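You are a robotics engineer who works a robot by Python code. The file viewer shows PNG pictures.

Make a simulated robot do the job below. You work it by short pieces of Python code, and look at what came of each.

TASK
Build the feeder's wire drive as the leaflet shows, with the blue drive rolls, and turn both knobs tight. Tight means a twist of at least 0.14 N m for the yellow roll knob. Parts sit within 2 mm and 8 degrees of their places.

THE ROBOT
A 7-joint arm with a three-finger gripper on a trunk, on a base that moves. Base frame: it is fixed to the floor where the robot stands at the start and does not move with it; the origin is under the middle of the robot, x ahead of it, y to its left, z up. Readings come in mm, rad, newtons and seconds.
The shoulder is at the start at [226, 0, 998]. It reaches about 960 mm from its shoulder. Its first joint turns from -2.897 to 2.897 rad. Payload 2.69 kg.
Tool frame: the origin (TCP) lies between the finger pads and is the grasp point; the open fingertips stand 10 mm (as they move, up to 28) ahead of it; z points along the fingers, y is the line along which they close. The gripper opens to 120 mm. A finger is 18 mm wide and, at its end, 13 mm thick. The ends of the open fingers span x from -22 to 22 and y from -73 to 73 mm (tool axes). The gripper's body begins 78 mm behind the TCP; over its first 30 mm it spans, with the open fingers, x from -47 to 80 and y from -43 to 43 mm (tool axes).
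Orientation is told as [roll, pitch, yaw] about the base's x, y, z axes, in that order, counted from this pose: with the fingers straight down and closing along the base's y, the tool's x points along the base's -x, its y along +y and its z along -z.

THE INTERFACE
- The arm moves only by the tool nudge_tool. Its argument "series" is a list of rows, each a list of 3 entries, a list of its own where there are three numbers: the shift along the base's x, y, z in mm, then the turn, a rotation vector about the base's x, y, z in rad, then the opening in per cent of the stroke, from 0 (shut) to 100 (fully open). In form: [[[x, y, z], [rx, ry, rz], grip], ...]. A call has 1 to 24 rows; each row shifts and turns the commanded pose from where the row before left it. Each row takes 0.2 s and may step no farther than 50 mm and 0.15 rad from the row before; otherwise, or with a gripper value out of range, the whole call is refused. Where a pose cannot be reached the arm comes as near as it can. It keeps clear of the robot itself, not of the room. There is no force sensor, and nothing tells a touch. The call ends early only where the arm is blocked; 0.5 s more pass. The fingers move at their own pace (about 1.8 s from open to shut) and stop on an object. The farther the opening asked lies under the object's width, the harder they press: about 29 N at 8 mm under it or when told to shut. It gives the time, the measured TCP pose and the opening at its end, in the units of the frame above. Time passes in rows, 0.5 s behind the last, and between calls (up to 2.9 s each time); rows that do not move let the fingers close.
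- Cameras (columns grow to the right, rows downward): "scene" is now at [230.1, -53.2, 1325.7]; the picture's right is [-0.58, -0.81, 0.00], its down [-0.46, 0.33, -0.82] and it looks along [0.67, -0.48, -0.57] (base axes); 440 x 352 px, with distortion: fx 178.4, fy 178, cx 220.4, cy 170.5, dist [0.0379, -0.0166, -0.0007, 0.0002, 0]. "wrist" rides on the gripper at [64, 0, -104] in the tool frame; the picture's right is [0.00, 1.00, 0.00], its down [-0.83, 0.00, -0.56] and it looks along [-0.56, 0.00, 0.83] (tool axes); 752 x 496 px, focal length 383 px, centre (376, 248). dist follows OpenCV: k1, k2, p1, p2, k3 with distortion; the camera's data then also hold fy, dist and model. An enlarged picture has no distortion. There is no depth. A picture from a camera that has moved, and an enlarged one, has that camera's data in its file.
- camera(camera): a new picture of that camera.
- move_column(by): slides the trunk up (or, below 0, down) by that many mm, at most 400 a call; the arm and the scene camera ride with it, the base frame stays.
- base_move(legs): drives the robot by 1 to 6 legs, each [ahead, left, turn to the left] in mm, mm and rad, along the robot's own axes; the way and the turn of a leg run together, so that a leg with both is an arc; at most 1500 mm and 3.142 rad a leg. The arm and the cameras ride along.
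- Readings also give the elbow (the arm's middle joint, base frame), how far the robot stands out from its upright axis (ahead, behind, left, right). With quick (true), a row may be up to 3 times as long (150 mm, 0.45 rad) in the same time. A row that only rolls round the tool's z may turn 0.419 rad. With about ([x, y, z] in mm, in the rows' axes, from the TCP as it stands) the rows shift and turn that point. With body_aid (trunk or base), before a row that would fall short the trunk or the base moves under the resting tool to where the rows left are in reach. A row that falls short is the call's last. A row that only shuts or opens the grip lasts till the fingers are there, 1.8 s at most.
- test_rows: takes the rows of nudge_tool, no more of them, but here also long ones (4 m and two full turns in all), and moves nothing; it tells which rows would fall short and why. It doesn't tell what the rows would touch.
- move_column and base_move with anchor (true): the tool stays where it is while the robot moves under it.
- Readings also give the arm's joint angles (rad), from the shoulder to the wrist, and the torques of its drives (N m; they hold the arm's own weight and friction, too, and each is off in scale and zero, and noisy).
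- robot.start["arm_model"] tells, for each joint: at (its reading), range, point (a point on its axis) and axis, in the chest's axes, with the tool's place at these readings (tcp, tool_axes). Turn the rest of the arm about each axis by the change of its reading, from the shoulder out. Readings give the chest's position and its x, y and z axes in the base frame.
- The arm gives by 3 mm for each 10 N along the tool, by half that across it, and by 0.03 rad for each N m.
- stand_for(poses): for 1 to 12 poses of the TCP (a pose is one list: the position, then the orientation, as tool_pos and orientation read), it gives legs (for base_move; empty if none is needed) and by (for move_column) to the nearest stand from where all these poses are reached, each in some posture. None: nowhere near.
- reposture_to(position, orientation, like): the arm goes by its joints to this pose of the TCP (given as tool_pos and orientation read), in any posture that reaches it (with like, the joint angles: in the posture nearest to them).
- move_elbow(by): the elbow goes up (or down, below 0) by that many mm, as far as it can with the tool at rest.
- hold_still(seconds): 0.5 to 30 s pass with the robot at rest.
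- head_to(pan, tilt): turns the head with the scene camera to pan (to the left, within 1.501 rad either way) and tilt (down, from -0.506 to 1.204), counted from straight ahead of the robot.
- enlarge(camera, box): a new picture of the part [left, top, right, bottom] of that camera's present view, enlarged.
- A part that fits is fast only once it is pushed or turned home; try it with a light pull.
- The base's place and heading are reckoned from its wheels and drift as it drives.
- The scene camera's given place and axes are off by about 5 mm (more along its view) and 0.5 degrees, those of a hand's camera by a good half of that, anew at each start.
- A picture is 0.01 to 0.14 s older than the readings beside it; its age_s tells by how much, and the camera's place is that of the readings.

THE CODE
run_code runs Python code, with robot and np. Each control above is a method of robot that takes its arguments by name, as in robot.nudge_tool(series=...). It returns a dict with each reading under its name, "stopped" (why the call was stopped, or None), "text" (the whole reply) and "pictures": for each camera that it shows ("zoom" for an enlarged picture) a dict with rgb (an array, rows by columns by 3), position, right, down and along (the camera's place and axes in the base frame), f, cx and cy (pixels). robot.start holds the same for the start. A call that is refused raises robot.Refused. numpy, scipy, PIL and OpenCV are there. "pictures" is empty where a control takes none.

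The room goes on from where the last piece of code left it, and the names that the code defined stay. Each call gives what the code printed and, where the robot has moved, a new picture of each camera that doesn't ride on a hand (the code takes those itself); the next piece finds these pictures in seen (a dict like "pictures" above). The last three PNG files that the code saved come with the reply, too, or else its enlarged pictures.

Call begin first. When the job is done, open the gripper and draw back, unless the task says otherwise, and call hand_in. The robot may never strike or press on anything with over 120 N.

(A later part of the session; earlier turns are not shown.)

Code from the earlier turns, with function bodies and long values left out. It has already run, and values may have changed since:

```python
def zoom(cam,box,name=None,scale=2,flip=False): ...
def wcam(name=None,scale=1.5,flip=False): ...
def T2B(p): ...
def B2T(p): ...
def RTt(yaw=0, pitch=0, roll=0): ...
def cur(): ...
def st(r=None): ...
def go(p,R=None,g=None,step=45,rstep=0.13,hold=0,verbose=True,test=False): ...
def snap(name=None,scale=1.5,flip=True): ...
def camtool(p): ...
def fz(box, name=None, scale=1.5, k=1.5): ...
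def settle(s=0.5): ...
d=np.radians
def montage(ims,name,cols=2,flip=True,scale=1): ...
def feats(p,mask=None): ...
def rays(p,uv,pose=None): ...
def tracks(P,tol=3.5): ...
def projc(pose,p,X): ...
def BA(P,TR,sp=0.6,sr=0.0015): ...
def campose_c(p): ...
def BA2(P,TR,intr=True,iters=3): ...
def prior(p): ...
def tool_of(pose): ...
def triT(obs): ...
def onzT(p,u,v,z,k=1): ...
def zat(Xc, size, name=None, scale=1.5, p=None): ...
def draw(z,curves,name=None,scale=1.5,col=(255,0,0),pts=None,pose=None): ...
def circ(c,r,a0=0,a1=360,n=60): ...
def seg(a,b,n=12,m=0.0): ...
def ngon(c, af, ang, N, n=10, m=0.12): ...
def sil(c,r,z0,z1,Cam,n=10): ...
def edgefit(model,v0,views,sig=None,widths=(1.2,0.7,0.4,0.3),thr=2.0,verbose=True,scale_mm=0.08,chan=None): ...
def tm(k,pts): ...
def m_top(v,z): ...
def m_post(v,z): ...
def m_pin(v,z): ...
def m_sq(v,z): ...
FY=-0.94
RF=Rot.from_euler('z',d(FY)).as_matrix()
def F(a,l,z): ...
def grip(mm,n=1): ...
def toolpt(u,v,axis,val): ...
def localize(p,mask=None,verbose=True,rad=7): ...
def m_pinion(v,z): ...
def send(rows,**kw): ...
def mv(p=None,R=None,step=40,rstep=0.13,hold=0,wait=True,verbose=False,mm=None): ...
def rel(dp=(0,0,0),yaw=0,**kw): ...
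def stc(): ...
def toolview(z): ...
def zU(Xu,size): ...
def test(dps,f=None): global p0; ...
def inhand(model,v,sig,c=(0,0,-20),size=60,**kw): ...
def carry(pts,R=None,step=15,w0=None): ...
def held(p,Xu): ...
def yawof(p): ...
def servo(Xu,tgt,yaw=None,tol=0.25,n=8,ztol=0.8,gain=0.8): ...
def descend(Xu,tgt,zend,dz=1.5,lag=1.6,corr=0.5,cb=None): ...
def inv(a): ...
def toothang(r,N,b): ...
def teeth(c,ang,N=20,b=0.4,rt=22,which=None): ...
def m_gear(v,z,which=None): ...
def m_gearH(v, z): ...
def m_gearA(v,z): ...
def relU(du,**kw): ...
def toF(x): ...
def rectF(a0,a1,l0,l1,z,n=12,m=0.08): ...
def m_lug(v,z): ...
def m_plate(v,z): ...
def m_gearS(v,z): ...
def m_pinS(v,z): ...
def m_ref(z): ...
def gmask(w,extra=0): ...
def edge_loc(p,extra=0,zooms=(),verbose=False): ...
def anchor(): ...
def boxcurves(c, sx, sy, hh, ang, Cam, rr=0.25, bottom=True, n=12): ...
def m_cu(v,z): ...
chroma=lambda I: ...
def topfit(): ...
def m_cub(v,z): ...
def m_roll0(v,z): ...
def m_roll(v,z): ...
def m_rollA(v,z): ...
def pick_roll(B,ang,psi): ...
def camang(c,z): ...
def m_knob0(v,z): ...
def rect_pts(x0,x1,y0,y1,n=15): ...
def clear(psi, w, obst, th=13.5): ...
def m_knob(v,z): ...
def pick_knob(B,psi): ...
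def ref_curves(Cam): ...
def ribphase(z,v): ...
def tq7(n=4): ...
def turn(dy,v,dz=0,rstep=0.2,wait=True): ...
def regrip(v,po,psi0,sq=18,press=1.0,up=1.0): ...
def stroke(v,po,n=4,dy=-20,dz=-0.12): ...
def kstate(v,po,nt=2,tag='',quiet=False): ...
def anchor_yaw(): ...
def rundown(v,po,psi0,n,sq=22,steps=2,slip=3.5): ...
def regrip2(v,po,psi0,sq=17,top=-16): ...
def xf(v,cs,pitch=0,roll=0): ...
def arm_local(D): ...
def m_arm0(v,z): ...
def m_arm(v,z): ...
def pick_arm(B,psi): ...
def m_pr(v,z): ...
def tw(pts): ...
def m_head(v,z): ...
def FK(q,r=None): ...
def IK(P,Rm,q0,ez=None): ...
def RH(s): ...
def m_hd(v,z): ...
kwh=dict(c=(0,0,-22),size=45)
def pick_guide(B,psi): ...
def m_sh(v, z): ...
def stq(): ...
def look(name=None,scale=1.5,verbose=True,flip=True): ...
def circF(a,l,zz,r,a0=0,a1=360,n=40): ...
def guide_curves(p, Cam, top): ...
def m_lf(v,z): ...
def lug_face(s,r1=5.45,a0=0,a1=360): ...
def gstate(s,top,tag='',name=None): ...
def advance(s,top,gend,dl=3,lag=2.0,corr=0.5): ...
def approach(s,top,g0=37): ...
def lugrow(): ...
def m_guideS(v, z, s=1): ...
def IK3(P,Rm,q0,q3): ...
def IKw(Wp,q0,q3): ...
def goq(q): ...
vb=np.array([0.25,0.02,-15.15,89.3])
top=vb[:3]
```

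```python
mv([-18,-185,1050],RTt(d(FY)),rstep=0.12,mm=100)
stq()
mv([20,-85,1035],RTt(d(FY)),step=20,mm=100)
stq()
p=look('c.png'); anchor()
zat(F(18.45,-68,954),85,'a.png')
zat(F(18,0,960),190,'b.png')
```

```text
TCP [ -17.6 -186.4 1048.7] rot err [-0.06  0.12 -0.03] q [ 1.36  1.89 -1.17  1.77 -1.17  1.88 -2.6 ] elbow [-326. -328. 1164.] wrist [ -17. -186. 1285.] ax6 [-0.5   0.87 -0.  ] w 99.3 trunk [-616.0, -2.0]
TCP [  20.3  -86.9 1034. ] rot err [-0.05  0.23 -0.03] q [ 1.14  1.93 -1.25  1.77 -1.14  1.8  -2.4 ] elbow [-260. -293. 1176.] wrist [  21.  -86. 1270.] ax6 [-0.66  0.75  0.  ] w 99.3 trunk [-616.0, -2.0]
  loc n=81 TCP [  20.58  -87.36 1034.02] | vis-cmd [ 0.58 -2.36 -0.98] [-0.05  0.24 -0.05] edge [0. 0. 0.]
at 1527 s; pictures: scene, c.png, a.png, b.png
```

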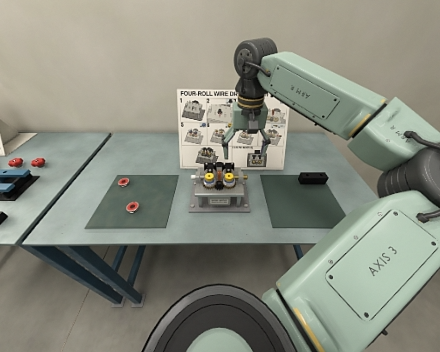

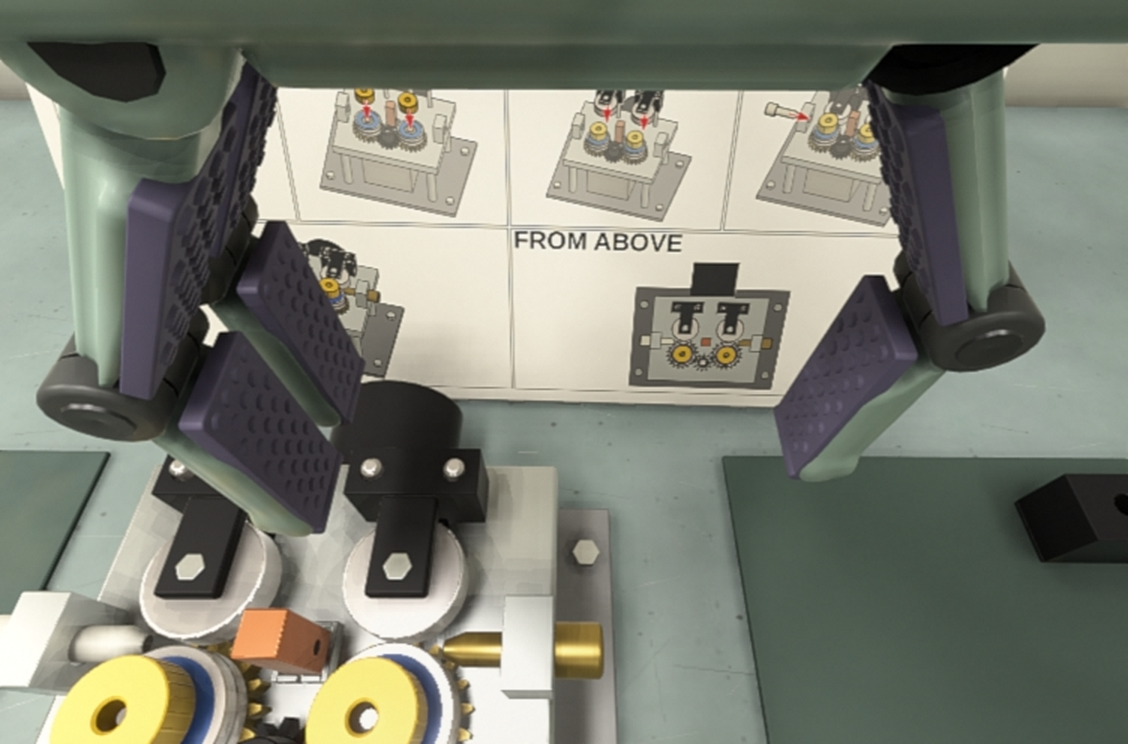

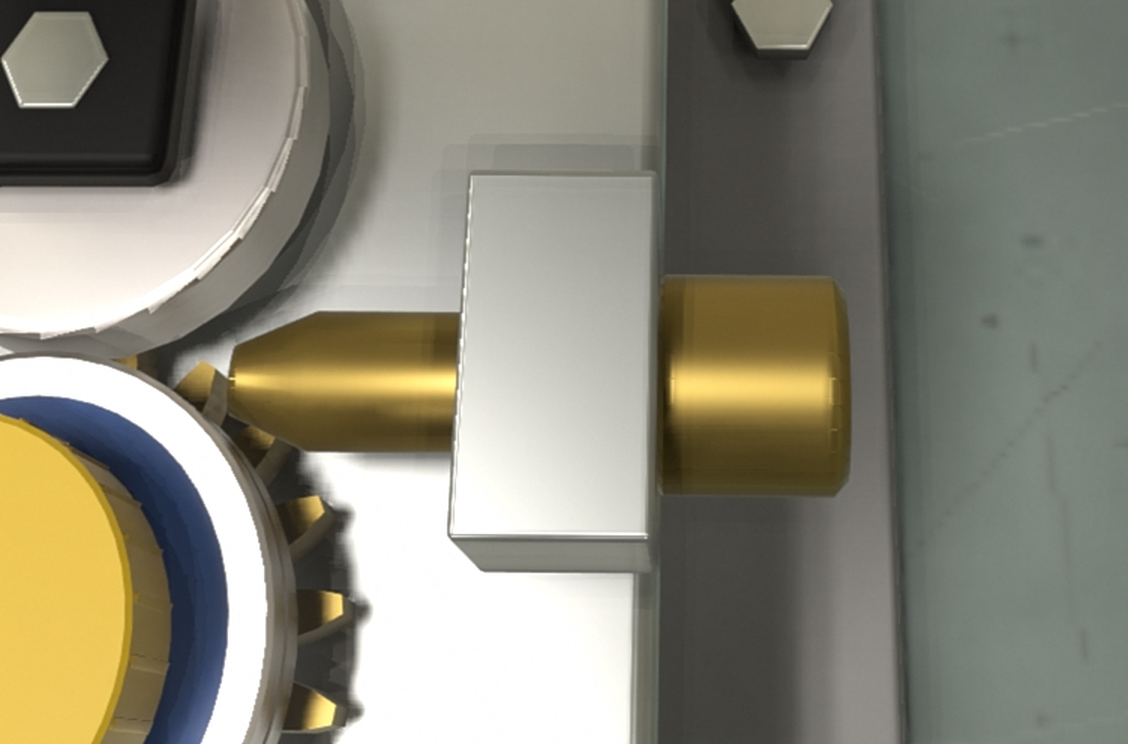

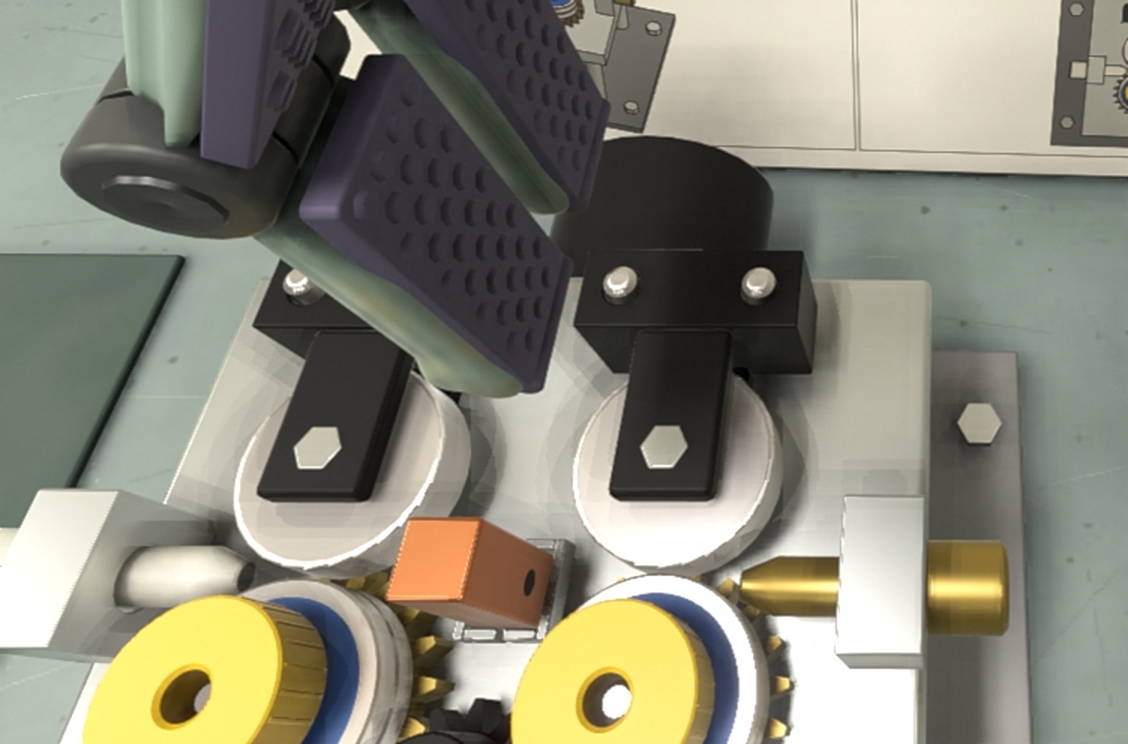

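```python
mv([45,0,1075],RTt(d(FY)),step=20,mm=120)
stq()
p=look('c.png'); anchor()
zat(F(10,0,960),230,'a.png')
zoom('wrist',[330,20,600,200],'b.png',1)
```

```text
TCP [  44.5   -0.2 1075.5] rot err [-0.18 -0.28 -0.09] q [ 0.92  2.02 -1.25  1.64 -1.09  1.82 -2.27] elbow [-207. -237. 1205.] wrist [  43.    1. 1311.] ax6 [-0.75  0.66 -0.01] w 119.7 trunk [-616.0, -2.0]
  loc n=98 TCP [  44.14   -0.06 1074.66] | vis-cmd [-0.86 -0.06 -0.34] [-0.14 -0.25 -0.13] edge [0. 0. 0.]
at 1529 s; pictures: scene, c.png, a.png, b.png
```

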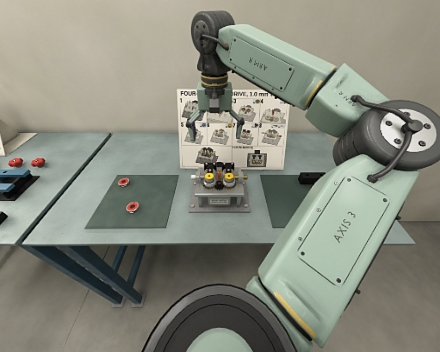

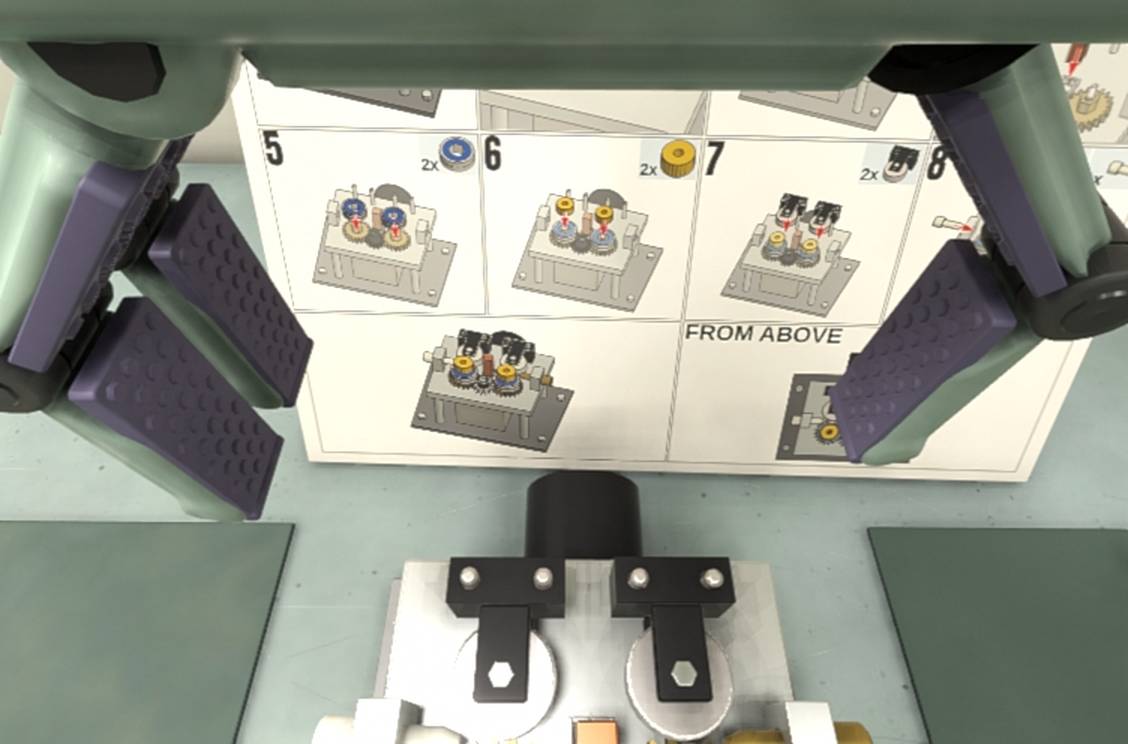

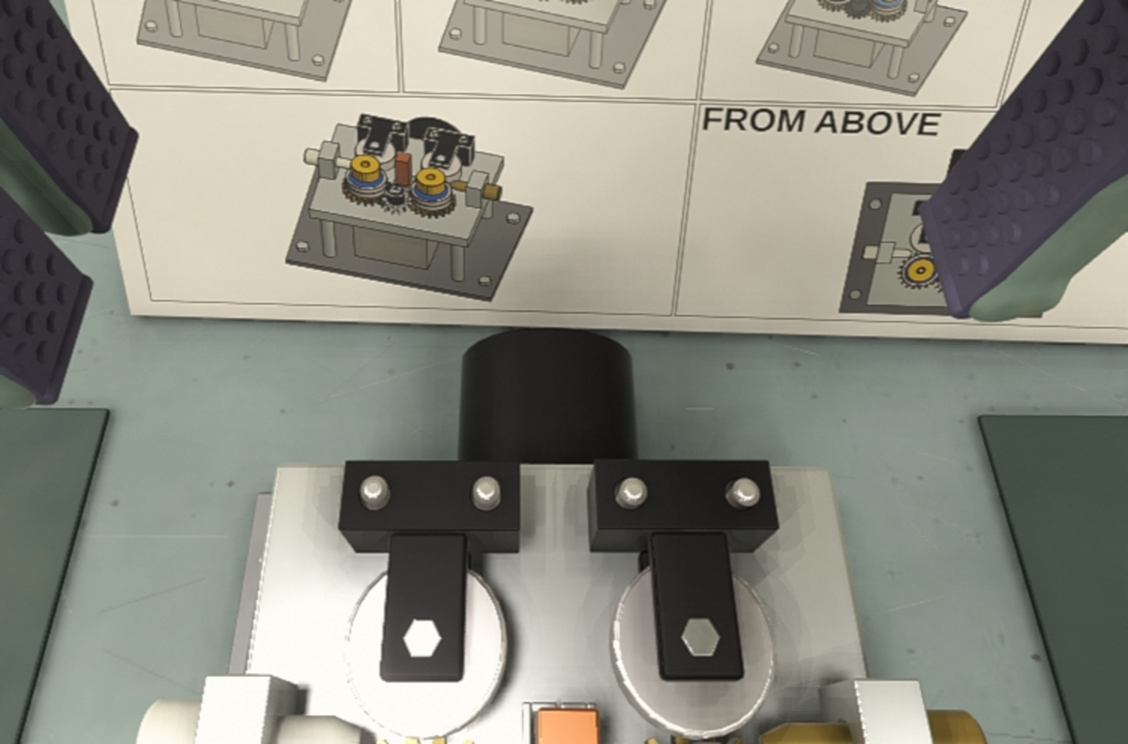

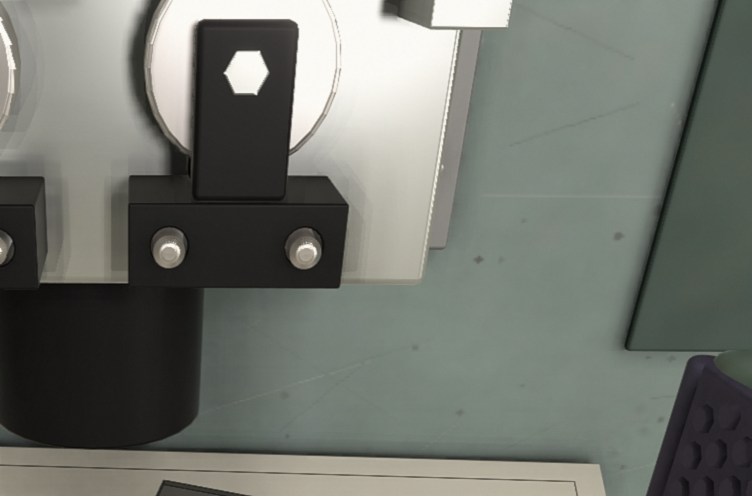

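```python
mv([-40,0,1050],RTt(d(FY)),step=20,mm=120)
stq()
p=look('c.png'); anchor()
zat(F(10,0,960),210,'a.png')
```

```text
TCP [ -39.4   -0.3 1049.6] rot err [-0.34  0.12  0.37] q [ 1.1   1.99 -1.15  1.96 -1.02  1.77 -2.13] elbow [-253. -277. 1198.] wrist [ -40.    1. 1286.] ax6 [-0.84  0.54 -0.  ] w 119.7 trunk [-616.0, -2.0]
  loc n=108 TCP [ -39.35   -0.27 1049.19] | vis-cmd [ 0.65 -0.27 -0.81] [-0.24  0.12  0.38] edge [0. 0. 0.]
at 1531 s; pictures: scene, c.png, a.png
```

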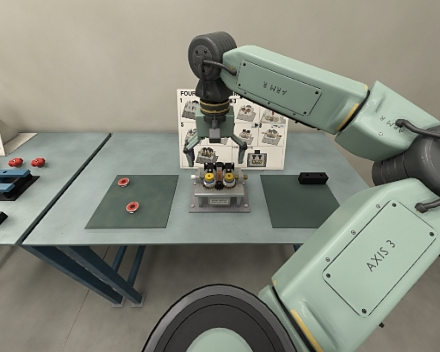

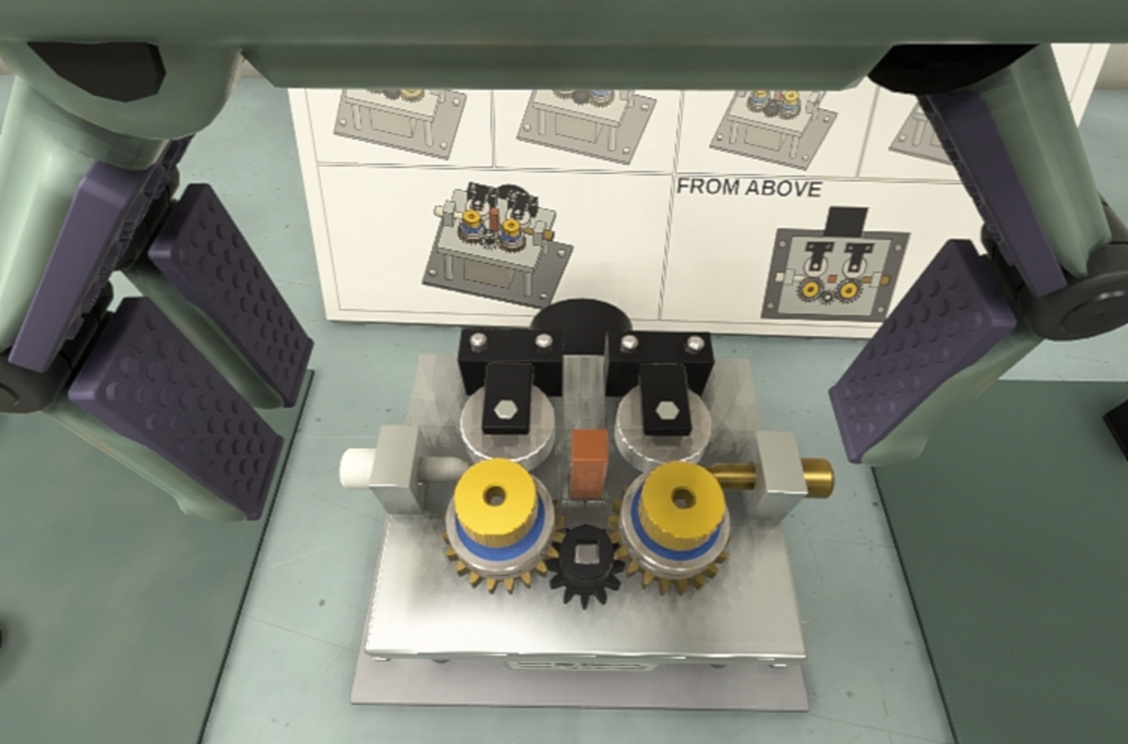

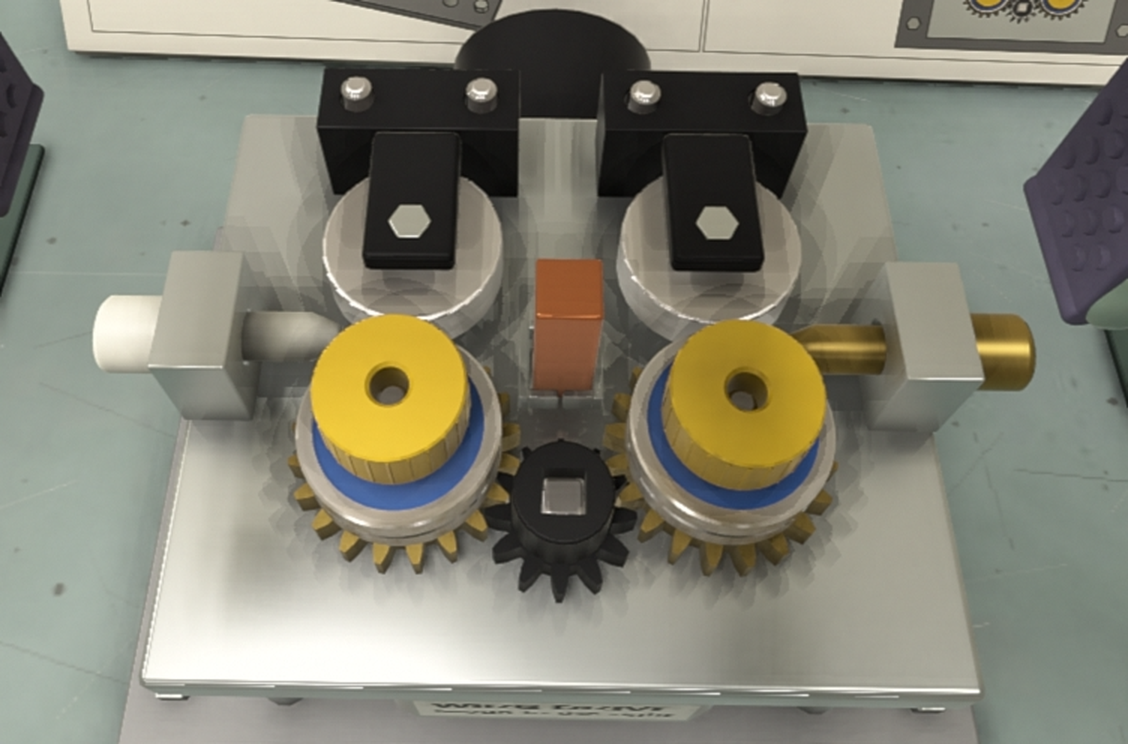

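```python
mv([-120,-170,1110],RTt(d(FY)),step=25,mm=120)
stq()
zoom('scene',[165,80,295,220],'b.png',2)
zoom('scene',[185,155,255,215],'a.png',2)
```

```text
TCP [-121.8 -170.1 1112.5] rot err [ 0.    0.17 -0.03] q [ 1.57  1.93 -0.92  1.94 -0.95  1.98 -2.51] elbow [-401. -333. 1185.] wrist [-122. -171. 1347.] ax6 [-0.58  0.82  0.  ] w 119.7 trunk [-616.0, -2.0]
at 1534 s; pictures: scene, b.png, a.png
```

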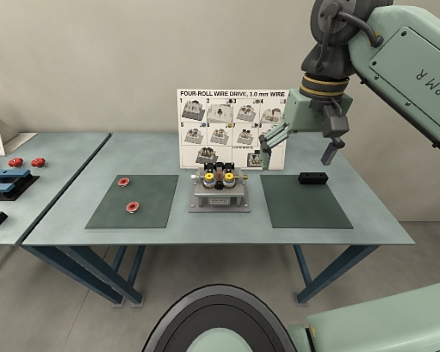

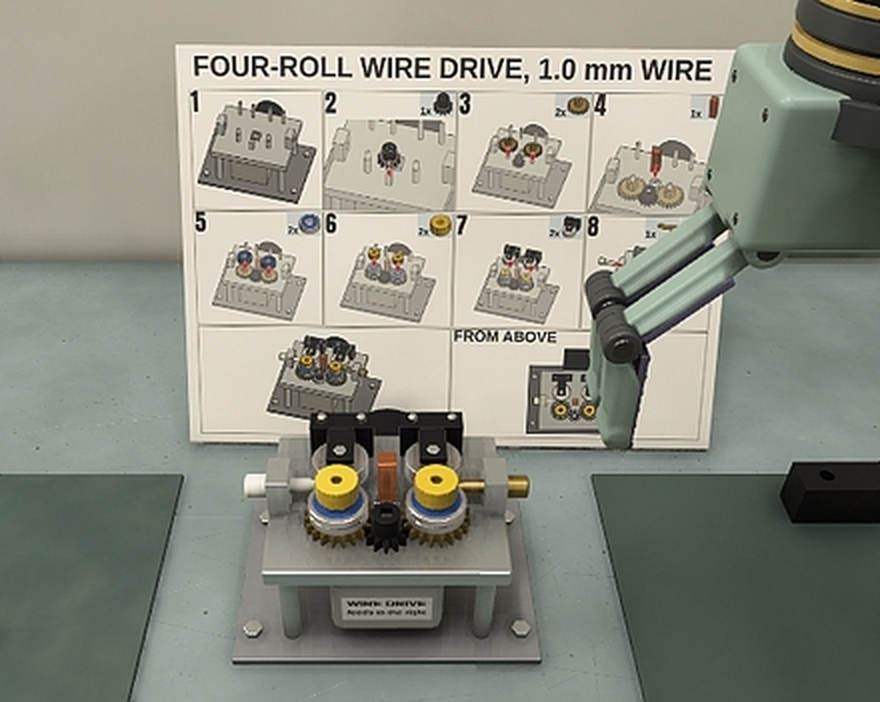

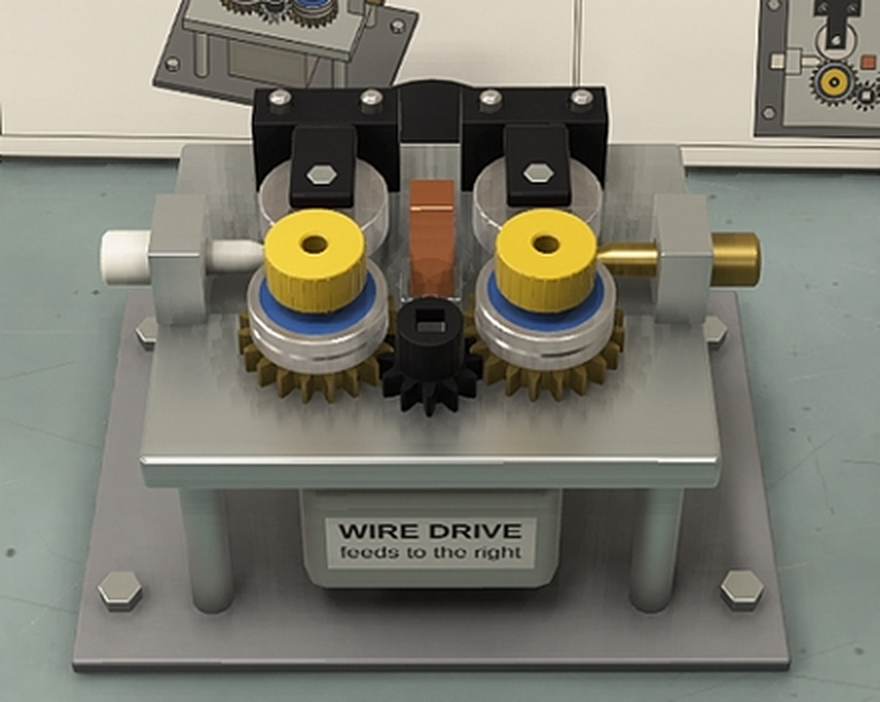

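Request:
hand_in()

```text
Handed in.
```

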